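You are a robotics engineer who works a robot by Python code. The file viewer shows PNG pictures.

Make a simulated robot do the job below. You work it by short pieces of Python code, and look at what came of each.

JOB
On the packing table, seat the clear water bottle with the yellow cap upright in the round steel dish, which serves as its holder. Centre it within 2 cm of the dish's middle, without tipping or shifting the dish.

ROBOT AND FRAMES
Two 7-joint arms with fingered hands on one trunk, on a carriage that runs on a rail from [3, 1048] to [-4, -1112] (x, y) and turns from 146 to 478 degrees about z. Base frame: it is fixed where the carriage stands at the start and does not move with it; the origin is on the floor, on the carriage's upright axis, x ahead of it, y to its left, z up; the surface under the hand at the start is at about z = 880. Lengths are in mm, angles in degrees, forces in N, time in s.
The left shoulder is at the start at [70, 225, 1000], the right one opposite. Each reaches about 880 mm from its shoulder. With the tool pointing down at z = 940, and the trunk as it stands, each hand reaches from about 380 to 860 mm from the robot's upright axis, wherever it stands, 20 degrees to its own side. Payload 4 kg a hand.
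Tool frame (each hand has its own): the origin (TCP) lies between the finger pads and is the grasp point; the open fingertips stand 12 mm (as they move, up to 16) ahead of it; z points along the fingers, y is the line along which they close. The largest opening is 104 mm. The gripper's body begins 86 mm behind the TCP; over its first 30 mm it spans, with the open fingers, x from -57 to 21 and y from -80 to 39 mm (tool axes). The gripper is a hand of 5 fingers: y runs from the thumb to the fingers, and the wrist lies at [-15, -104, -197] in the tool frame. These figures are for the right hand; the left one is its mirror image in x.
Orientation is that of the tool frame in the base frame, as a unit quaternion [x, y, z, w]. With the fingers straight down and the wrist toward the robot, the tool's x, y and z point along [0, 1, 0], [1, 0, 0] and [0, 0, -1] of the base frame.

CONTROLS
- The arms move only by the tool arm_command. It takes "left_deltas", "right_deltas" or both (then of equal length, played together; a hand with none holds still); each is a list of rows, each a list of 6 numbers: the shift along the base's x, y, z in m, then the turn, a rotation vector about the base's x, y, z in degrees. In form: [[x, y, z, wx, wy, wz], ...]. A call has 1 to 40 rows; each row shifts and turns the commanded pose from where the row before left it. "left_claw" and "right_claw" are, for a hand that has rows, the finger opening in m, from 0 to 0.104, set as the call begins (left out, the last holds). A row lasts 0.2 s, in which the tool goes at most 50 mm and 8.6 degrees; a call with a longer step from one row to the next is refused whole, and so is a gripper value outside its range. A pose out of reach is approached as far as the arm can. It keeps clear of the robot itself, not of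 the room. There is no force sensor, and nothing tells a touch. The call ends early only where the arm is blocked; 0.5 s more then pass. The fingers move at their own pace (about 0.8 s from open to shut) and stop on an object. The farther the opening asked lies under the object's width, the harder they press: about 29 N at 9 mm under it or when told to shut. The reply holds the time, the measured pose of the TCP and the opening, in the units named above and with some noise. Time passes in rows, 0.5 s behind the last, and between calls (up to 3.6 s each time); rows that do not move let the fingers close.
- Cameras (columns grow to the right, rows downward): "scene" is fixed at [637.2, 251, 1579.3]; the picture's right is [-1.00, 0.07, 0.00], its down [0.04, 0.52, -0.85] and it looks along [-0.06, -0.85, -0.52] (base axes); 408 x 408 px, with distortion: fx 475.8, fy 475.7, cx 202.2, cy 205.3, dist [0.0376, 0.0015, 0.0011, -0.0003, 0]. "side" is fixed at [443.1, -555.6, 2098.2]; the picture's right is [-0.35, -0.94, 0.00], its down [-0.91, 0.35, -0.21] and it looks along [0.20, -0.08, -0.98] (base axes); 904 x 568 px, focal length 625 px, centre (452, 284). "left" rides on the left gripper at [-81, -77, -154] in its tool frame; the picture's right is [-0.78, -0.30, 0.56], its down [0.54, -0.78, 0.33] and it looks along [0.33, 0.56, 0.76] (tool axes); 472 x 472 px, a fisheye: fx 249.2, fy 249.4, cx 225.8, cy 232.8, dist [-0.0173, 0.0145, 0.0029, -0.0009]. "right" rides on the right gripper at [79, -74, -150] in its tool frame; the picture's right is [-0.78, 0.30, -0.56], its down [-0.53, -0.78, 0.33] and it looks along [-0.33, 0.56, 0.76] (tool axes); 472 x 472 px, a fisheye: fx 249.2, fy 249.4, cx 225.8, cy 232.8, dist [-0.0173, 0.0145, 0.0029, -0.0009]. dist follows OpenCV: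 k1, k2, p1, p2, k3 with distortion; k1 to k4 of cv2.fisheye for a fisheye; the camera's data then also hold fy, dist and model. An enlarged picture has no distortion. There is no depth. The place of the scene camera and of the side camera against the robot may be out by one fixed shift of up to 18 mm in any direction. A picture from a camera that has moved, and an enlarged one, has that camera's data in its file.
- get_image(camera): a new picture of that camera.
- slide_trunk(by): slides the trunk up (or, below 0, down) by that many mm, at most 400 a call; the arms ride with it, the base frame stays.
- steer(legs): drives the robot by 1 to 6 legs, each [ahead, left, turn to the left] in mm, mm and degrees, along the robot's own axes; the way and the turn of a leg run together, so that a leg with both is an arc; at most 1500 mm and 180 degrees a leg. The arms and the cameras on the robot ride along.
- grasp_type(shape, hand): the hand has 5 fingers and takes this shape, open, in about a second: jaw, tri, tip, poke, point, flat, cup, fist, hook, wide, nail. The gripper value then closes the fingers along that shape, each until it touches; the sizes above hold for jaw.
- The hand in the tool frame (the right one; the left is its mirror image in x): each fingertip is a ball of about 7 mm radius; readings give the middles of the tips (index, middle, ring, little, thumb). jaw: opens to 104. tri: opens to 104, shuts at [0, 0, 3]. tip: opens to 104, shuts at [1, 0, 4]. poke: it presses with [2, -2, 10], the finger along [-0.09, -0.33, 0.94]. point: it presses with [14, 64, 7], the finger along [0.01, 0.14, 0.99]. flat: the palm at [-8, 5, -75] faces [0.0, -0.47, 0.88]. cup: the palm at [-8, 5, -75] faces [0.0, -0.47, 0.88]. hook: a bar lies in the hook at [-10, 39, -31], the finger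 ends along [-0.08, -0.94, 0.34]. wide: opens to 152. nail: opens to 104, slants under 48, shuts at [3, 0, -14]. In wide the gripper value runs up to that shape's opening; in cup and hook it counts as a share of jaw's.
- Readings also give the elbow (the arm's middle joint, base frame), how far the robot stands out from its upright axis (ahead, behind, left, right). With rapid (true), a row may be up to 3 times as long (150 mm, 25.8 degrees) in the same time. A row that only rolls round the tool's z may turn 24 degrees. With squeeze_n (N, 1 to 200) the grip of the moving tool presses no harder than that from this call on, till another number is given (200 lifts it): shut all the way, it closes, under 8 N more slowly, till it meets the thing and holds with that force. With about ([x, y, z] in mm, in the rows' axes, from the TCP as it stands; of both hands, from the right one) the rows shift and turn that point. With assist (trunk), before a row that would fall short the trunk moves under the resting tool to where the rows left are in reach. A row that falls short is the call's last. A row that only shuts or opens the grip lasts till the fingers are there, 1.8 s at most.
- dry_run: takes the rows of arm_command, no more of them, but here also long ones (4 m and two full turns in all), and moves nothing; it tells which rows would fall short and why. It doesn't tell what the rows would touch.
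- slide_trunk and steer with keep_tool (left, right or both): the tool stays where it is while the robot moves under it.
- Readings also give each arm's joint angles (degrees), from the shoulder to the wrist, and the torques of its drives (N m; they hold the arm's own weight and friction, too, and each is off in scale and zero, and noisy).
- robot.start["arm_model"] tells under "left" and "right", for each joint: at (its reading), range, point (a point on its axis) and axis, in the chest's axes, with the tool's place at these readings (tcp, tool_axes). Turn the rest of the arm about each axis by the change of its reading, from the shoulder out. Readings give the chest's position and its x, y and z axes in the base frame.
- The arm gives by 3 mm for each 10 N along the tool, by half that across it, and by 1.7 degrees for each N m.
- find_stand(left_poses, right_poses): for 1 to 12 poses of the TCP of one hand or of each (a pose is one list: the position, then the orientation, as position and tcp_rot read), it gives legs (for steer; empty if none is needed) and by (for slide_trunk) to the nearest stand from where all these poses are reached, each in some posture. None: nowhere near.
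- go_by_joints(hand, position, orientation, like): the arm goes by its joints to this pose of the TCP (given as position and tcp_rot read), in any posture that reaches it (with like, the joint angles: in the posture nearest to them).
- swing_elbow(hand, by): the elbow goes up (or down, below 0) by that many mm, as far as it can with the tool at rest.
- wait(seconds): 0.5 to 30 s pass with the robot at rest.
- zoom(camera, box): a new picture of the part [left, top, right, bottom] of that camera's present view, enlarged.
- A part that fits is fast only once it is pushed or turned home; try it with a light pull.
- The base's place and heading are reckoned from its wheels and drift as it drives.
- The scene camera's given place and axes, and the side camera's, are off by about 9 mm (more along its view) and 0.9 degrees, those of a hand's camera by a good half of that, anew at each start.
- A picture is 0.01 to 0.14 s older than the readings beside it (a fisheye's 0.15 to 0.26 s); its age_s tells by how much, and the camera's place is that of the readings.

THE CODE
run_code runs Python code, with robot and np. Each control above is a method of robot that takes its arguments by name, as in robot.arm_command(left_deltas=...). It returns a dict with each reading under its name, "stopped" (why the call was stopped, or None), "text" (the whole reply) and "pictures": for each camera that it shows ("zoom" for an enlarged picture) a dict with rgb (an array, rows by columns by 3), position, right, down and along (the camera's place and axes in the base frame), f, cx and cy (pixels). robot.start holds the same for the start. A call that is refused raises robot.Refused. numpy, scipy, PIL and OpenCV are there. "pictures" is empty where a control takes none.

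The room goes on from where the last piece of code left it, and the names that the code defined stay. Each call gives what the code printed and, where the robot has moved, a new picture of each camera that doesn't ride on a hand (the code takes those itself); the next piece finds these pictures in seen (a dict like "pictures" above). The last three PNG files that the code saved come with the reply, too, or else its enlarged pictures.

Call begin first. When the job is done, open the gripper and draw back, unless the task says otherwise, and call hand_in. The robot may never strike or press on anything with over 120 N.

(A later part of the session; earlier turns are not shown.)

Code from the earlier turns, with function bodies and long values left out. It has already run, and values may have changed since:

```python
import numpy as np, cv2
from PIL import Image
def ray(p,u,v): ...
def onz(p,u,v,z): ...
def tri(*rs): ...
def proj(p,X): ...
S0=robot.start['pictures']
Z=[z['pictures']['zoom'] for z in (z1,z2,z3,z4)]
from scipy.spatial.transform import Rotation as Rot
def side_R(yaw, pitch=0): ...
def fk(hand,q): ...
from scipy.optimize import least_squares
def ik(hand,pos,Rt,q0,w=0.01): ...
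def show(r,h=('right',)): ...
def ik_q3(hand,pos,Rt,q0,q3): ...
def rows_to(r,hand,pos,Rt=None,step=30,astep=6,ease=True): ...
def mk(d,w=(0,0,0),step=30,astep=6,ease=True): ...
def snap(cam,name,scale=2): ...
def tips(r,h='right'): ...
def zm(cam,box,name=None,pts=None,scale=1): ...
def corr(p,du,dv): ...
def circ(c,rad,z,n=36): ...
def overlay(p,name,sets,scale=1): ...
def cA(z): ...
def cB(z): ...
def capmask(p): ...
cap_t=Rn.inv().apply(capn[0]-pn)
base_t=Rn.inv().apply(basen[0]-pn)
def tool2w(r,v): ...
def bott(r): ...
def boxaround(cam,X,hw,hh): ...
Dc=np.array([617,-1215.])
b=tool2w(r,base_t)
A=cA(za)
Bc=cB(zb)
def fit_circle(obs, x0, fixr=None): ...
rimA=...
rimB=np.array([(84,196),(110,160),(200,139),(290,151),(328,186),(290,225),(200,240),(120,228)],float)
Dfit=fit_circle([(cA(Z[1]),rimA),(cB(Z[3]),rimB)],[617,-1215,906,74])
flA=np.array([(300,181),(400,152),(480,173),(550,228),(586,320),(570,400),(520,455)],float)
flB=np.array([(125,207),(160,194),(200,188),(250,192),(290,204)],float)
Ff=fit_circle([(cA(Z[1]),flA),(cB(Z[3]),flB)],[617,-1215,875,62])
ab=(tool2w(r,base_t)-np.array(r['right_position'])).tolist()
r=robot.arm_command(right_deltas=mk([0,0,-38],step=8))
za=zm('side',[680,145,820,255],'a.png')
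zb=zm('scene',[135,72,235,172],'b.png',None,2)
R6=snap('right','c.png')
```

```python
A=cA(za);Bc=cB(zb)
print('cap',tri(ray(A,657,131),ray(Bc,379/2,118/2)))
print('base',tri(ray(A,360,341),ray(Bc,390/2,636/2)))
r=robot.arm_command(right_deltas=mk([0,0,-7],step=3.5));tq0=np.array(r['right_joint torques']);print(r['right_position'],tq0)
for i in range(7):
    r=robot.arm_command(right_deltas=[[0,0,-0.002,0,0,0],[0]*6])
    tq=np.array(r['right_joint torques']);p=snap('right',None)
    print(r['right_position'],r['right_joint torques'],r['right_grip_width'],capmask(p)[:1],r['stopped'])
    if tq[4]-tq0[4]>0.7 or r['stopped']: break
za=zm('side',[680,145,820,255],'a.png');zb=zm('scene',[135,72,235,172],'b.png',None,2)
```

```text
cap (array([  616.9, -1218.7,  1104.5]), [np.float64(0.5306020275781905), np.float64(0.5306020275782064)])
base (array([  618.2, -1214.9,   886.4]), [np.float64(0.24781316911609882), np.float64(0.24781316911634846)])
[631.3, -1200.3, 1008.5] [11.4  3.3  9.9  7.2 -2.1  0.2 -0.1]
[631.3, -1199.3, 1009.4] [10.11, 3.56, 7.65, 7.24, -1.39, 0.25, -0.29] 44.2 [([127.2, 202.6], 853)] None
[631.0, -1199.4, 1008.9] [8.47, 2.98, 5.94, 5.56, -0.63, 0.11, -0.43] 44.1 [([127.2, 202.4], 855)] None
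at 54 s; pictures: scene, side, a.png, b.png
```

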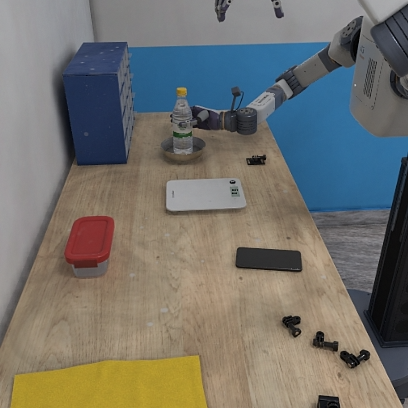

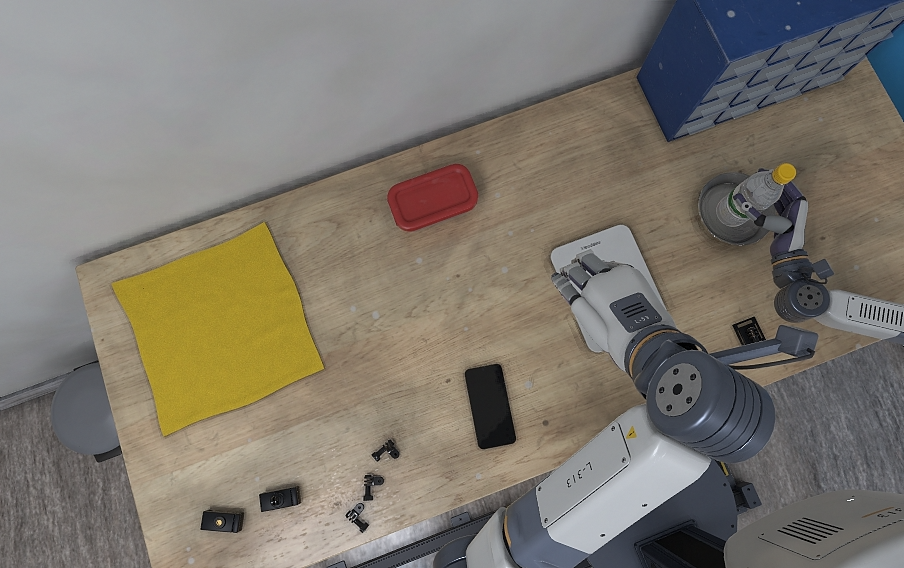

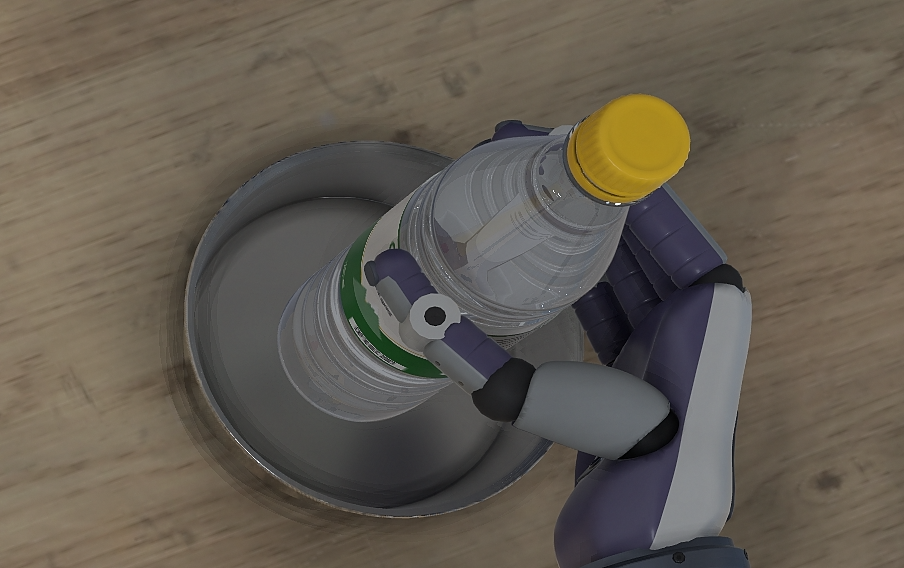

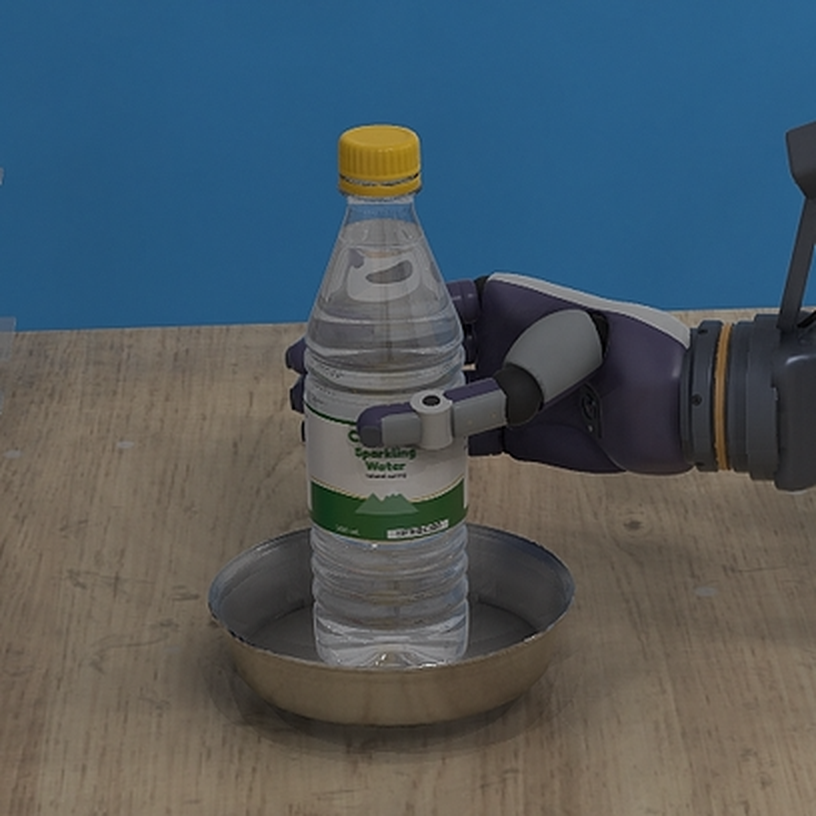

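```python
r=robot.arm_command(right_deltas=[[0,0,0.001,0,0,0],[0]*6,[0]*6],right_claw=0.0,squeeze_n=5);show(r)
for wv in (0.052,0.060,0.070,0.085,0.104):
    r=robot.arm_command(right_deltas=[[0]*6]*2,right_claw=wv);p=snap('right',None)
    print(wv,r['right_position'],r['right_grip_width'],capmask(p)[:1])
show(r)
za=zm('side',[680,145,820,255],'a.png');zb=zm('scene',[135,72,235,172],'b.png',None,2)
R6=snap('right','c.png')
```

```text
t 55.0 stopped None base [-3.5, -967.0, 0.1] chest [-2.9, -968.3, 1248.2]
right [629.4, -1199.6, 1007.4] w 47.4 x [0.05, 0.071, 0.996] z [0.909, 0.41, -0.075] 
  q [32.4, 47.6, -62.1, 108.4, 139.8, 66.4, 1.2] elbow [204.5, -1430.7, 1050.2] 
  tq [8.3, 3.13, 5.67, 6.4, -0.55, 0.03, -0.45]
0.052 [631.8, -1199.9, 1006.7] 51.3 [([124.7, 201.3], 844)]
0.06 [632.0, -1200.0, 1006.7] 59.8 [([124.4, 201.4], 858)]
0.07 [632.0, -1200.0, 1006.7] 69.6 [([124.4, 201.3], 854)]
0.085 [632.0, -1200.1, 1006.7] 85.1 [([124.4, 201.3], 861)]
0.104 [632.0, -1200.0, 1006.7] 98.0 [([124.4, 201.3], 860)]
t 64.5 stopped None base [-3.5, -967.0, 0.1] chest [-2.9, -968.3, 1248.1]
right [632.0, -1200.0, 1006.7] w 98.0 x [0.053, 0.071, 0.996] z [0.91, 0.408, -0.077] 
  q [32.4, 47.5, -62.1, 108.2, 139.8, 66.3, 1.3] elbow [207.4, -1431.8, 1047.2] 
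  tq [10.14, 3.27, 8.04, 6.6, -1.3, 0.18, -0.31]
at 68 s; pictures: scene, side, a.png, b.png, c.png
```

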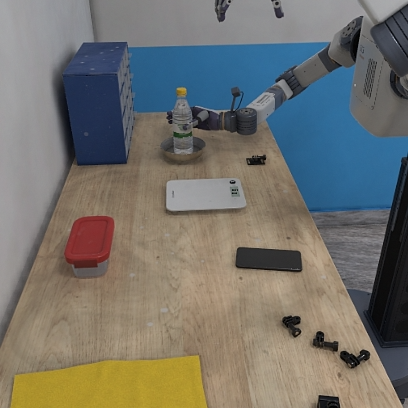

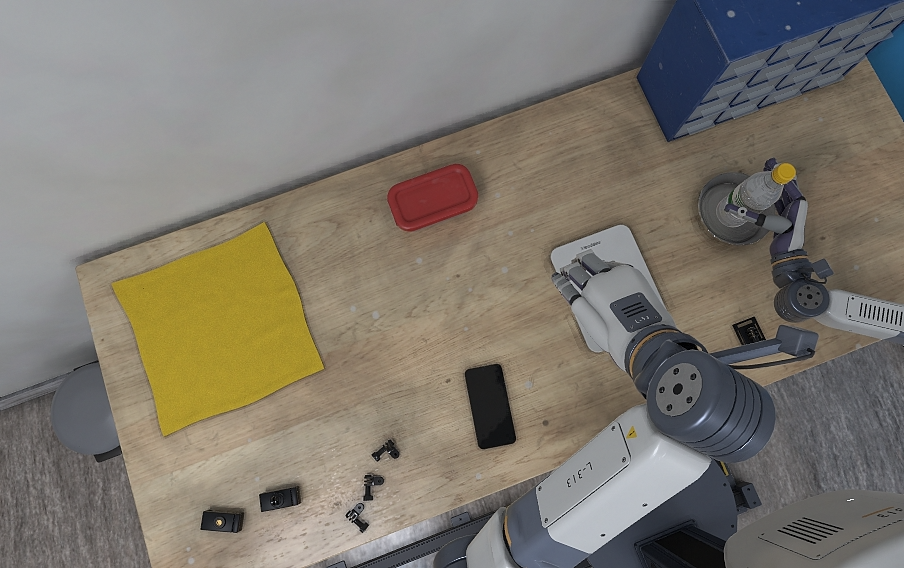

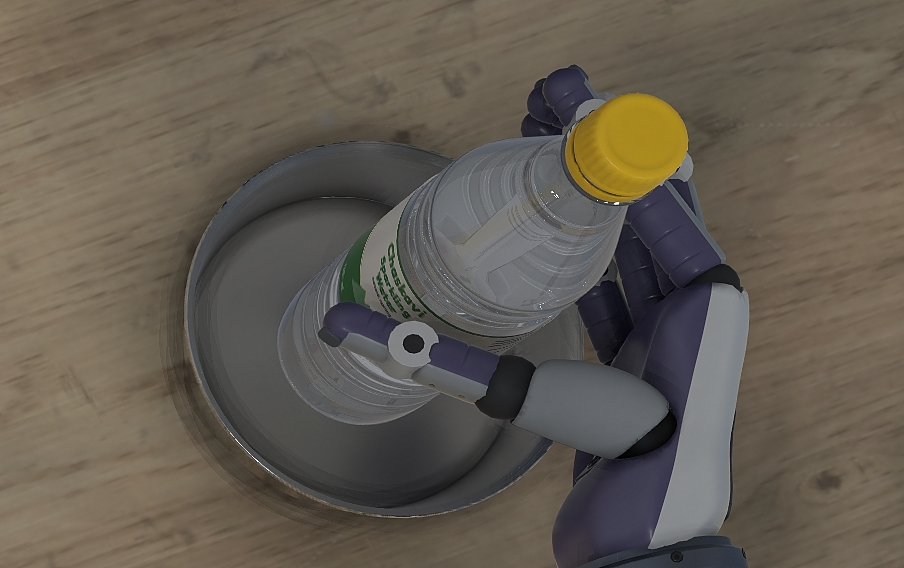

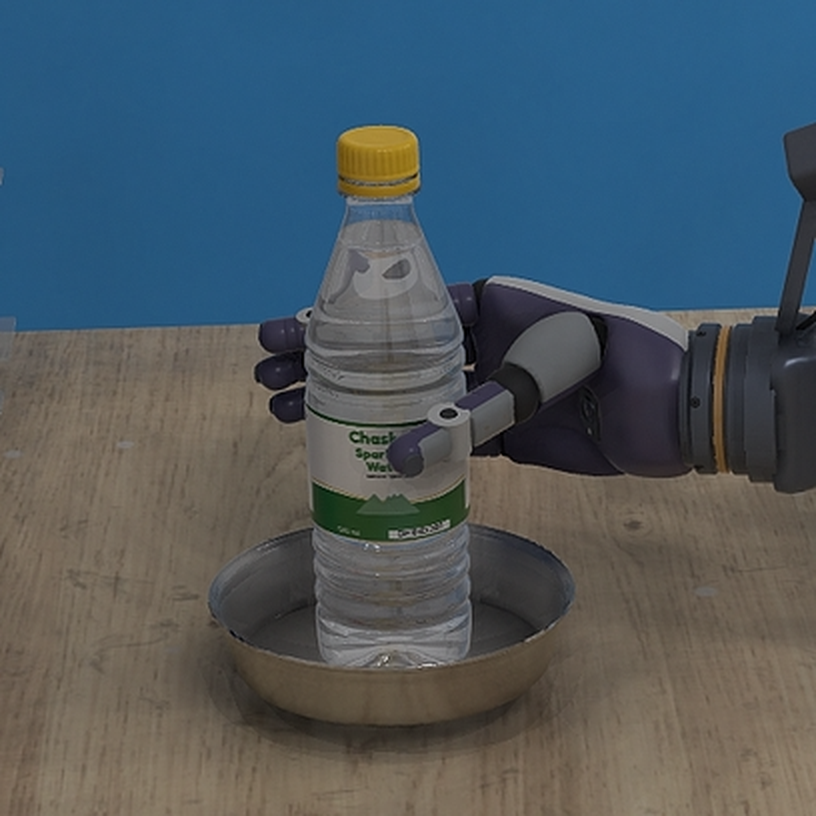

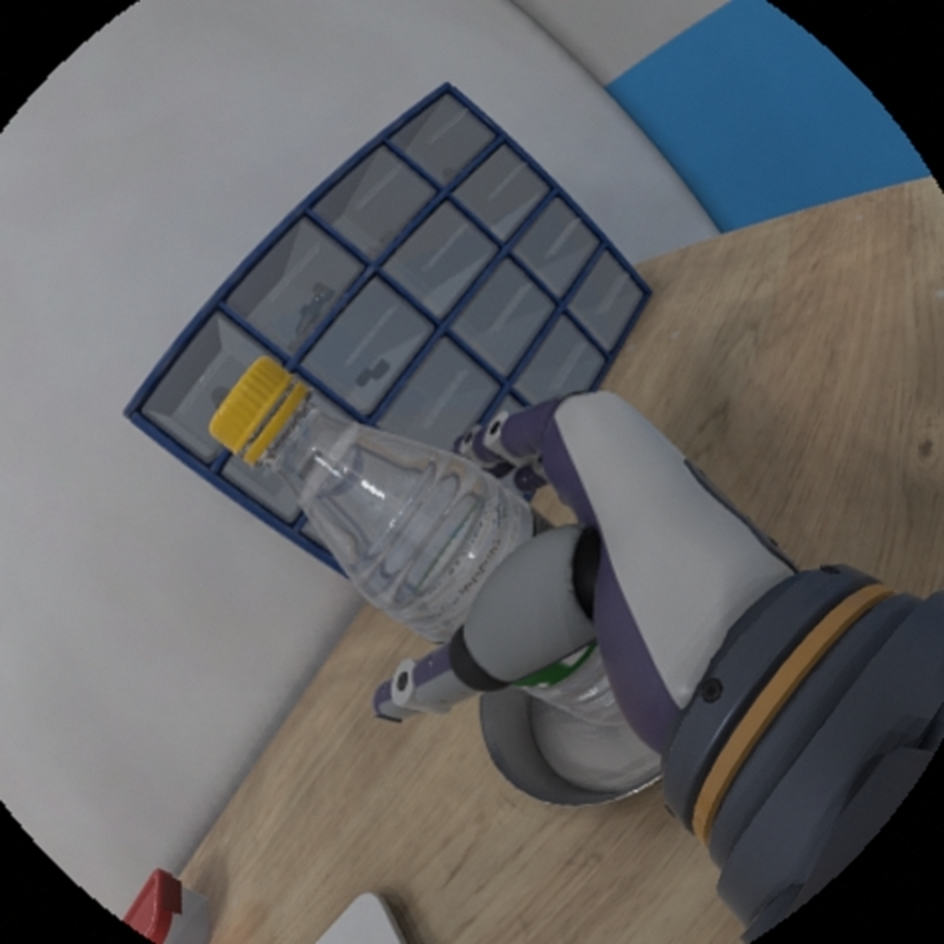

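```python
zt=Rot.from_quat(r['right_tcp_rot']).as_matrix()[:,2]
rows=mk(-100*zt+[0,0,5],step=12)
print(robot.dry_run(right_deltas=rows)['text'])
r=robot.arm_command(right_deltas=rows,right_claw=0.104);show(r)
rows=mk([-10,-70,40],step=20)
dr=robot.dry_run(right_deltas=rows)['text'];print(dr)
if 'every row is in reach' in dr:
    r=robot.arm_command(right_deltas=rows);show(r)
r=robot.slide_trunk(by=120);show(r)
r=robot.wait(seconds=2)
za=zm('side',[680,145,820,255],'a.png');zb=zm('scene',[135,72,235,172],'b.png',None,2)
```

```text
every row is in reach
right fingertips at the last pose, as now bent (base frame): [[567.0, -1291.0, 1026.0], [568.0, -1293.0, 1009.0], [563.0, -1297.0, 993.0], [544.0, -1300.0, 979.0], [518.0, -1186.0, 1016.0]]
t 73.2 stopped None base [-3.5, -967.0, 0.1] chest [-2.9, -970.7, 1249.9]
right [540.1, -1240.2, 1017.9] w 98.0 x [0.052, 0.066, 0.996] z [0.91, 0.407, -0.075] 
  q [22.6, 62.3, -62.1, 124.4, 135.9, 72.0, 7.3] elbow [142.1, -1486.1, 1093.5] 
  tq [7.0, 5.17, 7.44, 6.46, -1.43, 0.25, -0.23]
every row is in reach
right fingertips at the last pose, as now bent (base frame): [[556.0, -1361.0, 1066.0], [557.0, -1363.0, 1050.0], [553.0, -1367.0, 1033.0], [534.0, -1370.0, 1019.0], [507.0, -1255.0, 1056.0]]
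t 76.1 stopped None base [-3.5, -967.0, 0.1] chest [-2.9, -970.7, 1249.9]
right [531.1, -1310.4, 1059.6] w 98.0 x [0.05, 0.07, 0.996] z [0.91, 0.409, -0.074] 
  q [21.3, 77.8, -57.8, 128.0, 140.5, 65.8, 16.0] elbow [109.5, -1521.6, 1170.7] 
  tq [6.12, 7.0, 8.0, 4.92, -1.13, 0.39, -0.31]
t 78.6 stopped None base [-3.5, -967.0, 0.1] chest [-1.8, -968.4, 1369.6]
right [530.3, -1310.0, 1178.1] w 98.0 x [0.053, 0.068, 0.996] z [0.91, 0.409, -0.077] 
  q [22.9, 78.0, -59.7, 128.1, 140.4, 66.2, 16.4] elbow [116.2, -1525.6, 1297.5] 
  tq [6.85, 7.44, 7.94, 4.99, -1.12, 0.4, -0.38]
at 83 s; pictures: scene, side, a.png, b.png
```

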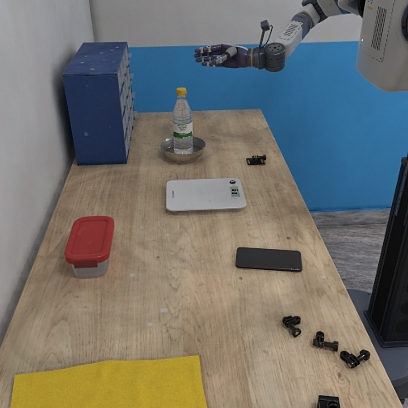

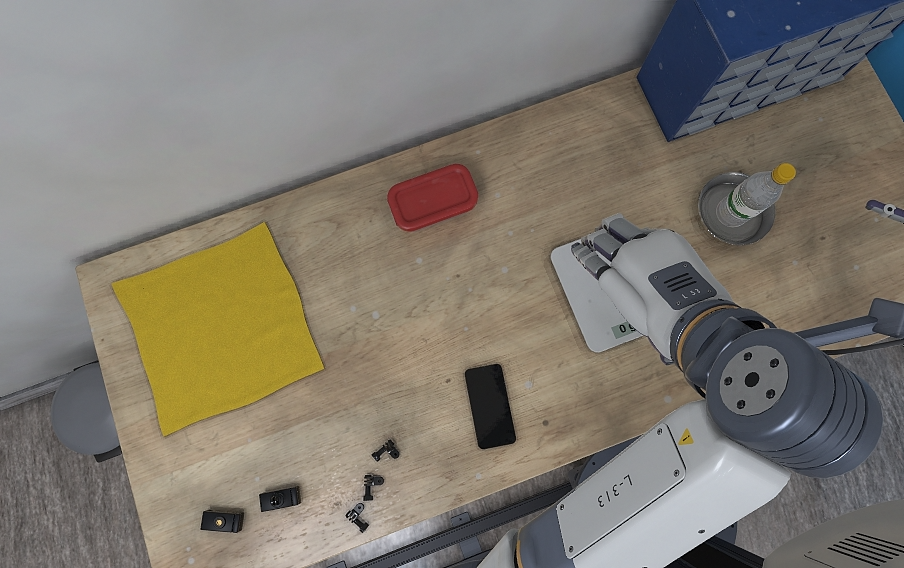

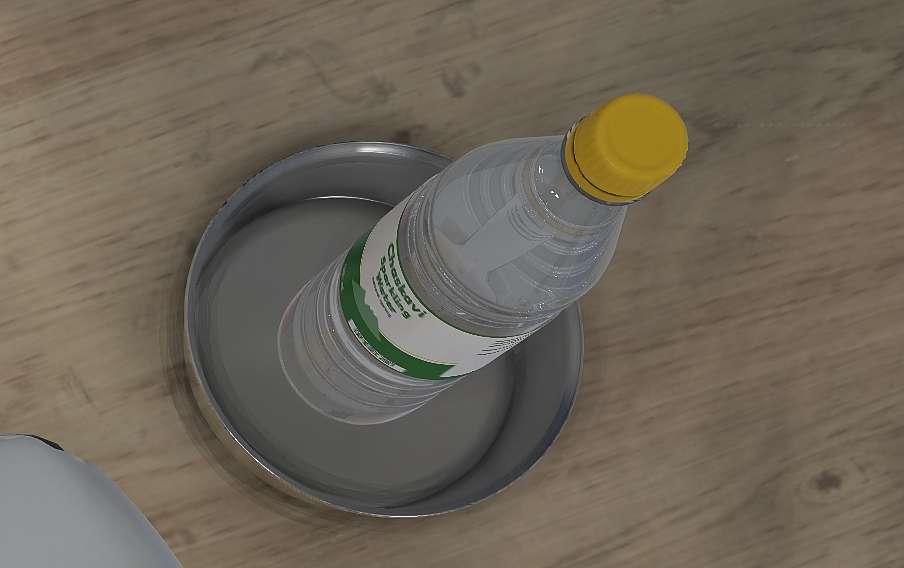

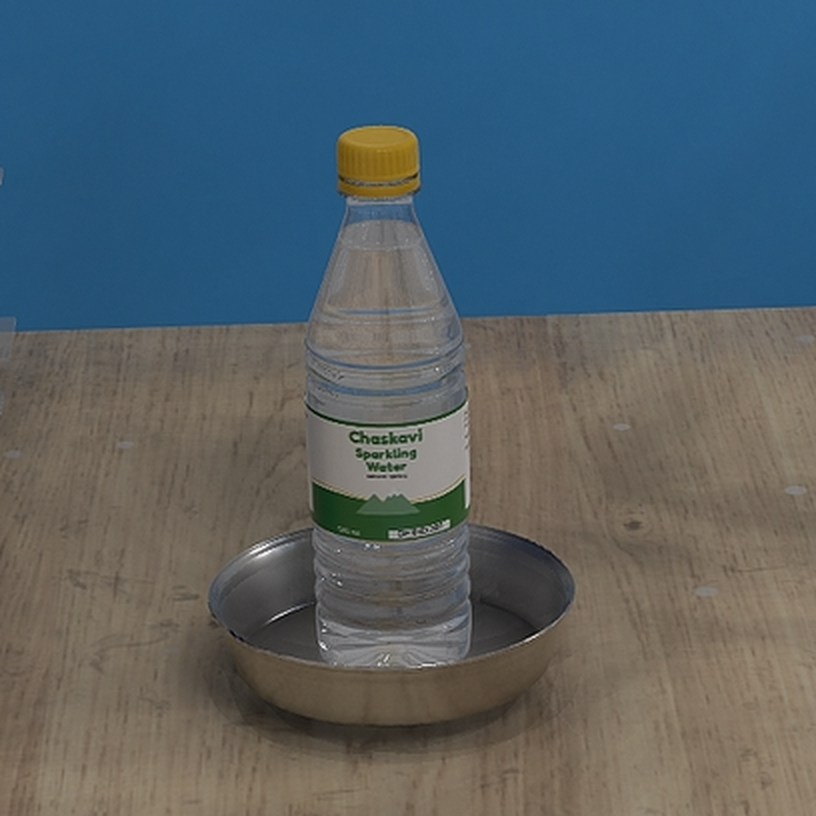

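```python
A=cA(za);Bc=cB(zb)
capf=tri(ray(A,641,138),ray(Bc,377/2,137/2))[0];print('cap',capf,'off',capf[:2]-Dfit[0][:2])
bf=onz(A,355,350,881);print('base',bf,'off',bf[:2]-Dfit[0][:2])
z2b=zm('side',[680,155,795,260]);z4b=zm('scene',[145,115,220,180])
Image.fromarray(((z2b['rgb'].astype(float)+Z[1]['rgb'])/2).astype(np.uint8)).save('a.png')
Image.fromarray(((z4b['rgb'].astype(float)+Z[3]['rgb'])/2).astype(np.uint8)).resize((816,816),Image.LANCZOS).save('b.png')
s=robot.get_image(camera='scene')['pictures']['scene']
Image.fromarray(((s['rgb'].astype(float)+S0['scene']['rgb'])/2).astype(np.uint8)).resize((816,816),Image.LANCZOS).save('c.png')
```

```text
cap [  617.9 -1217.4  1097.5] off [ 0.2 -2.5]
base [  616.6 -1214.4   881. ] off [-1.1  0.5]
at 88 s; pictures: a.png, b.png, c.png
```

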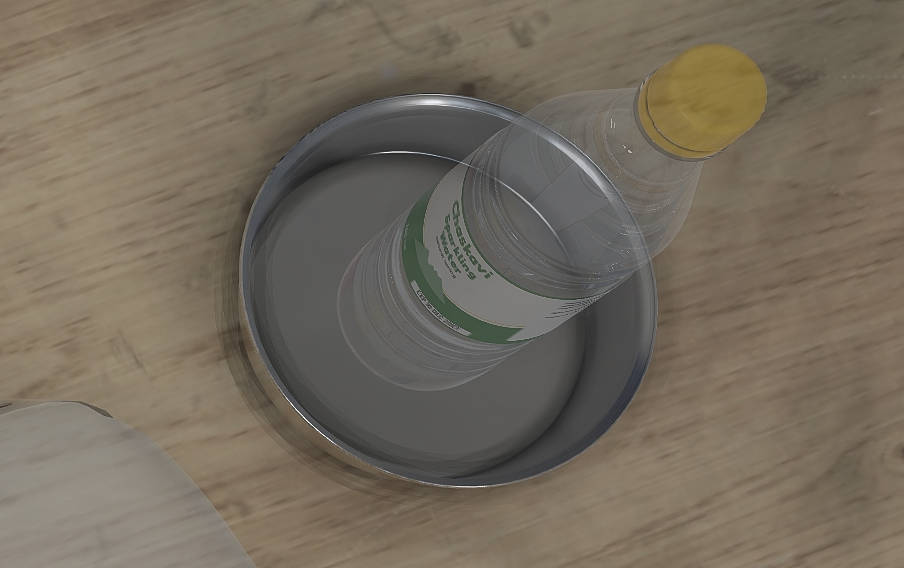

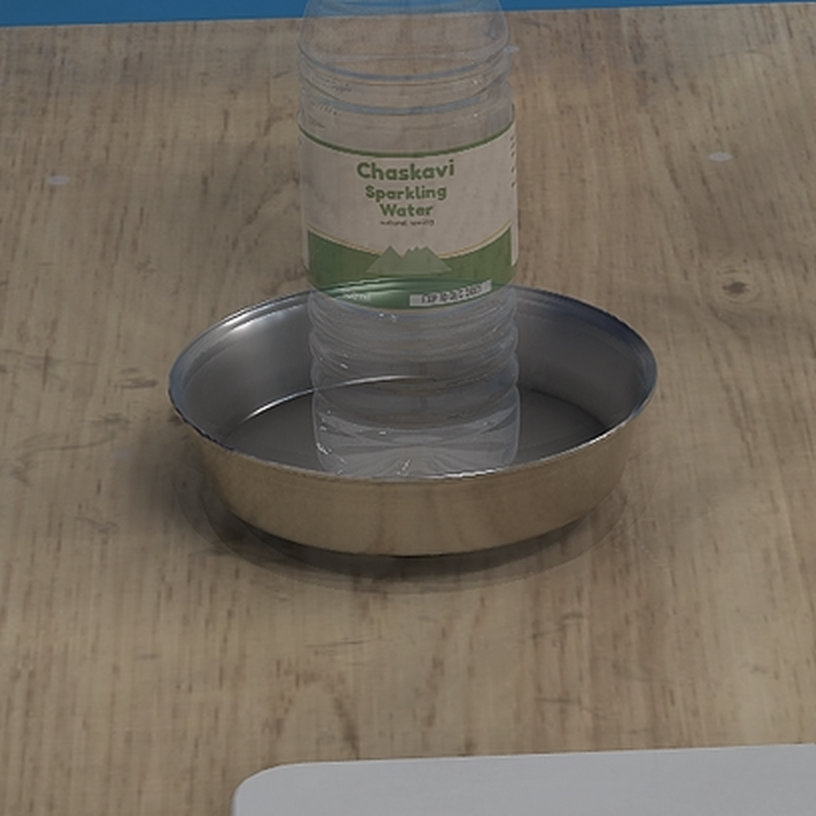

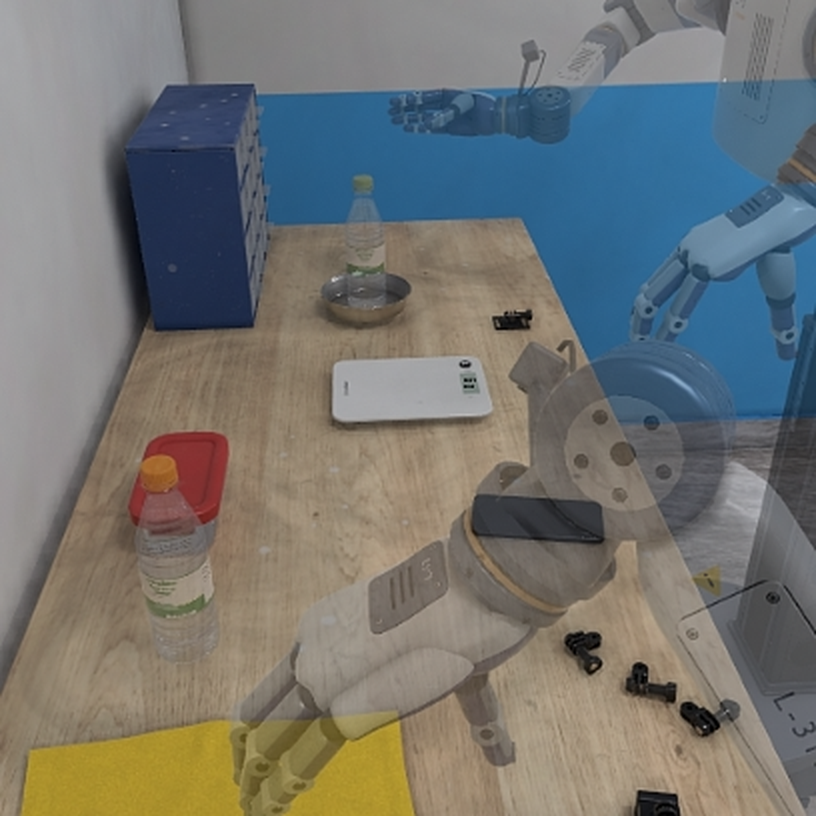

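Request:
hand_in()

```text
Handed in.
```

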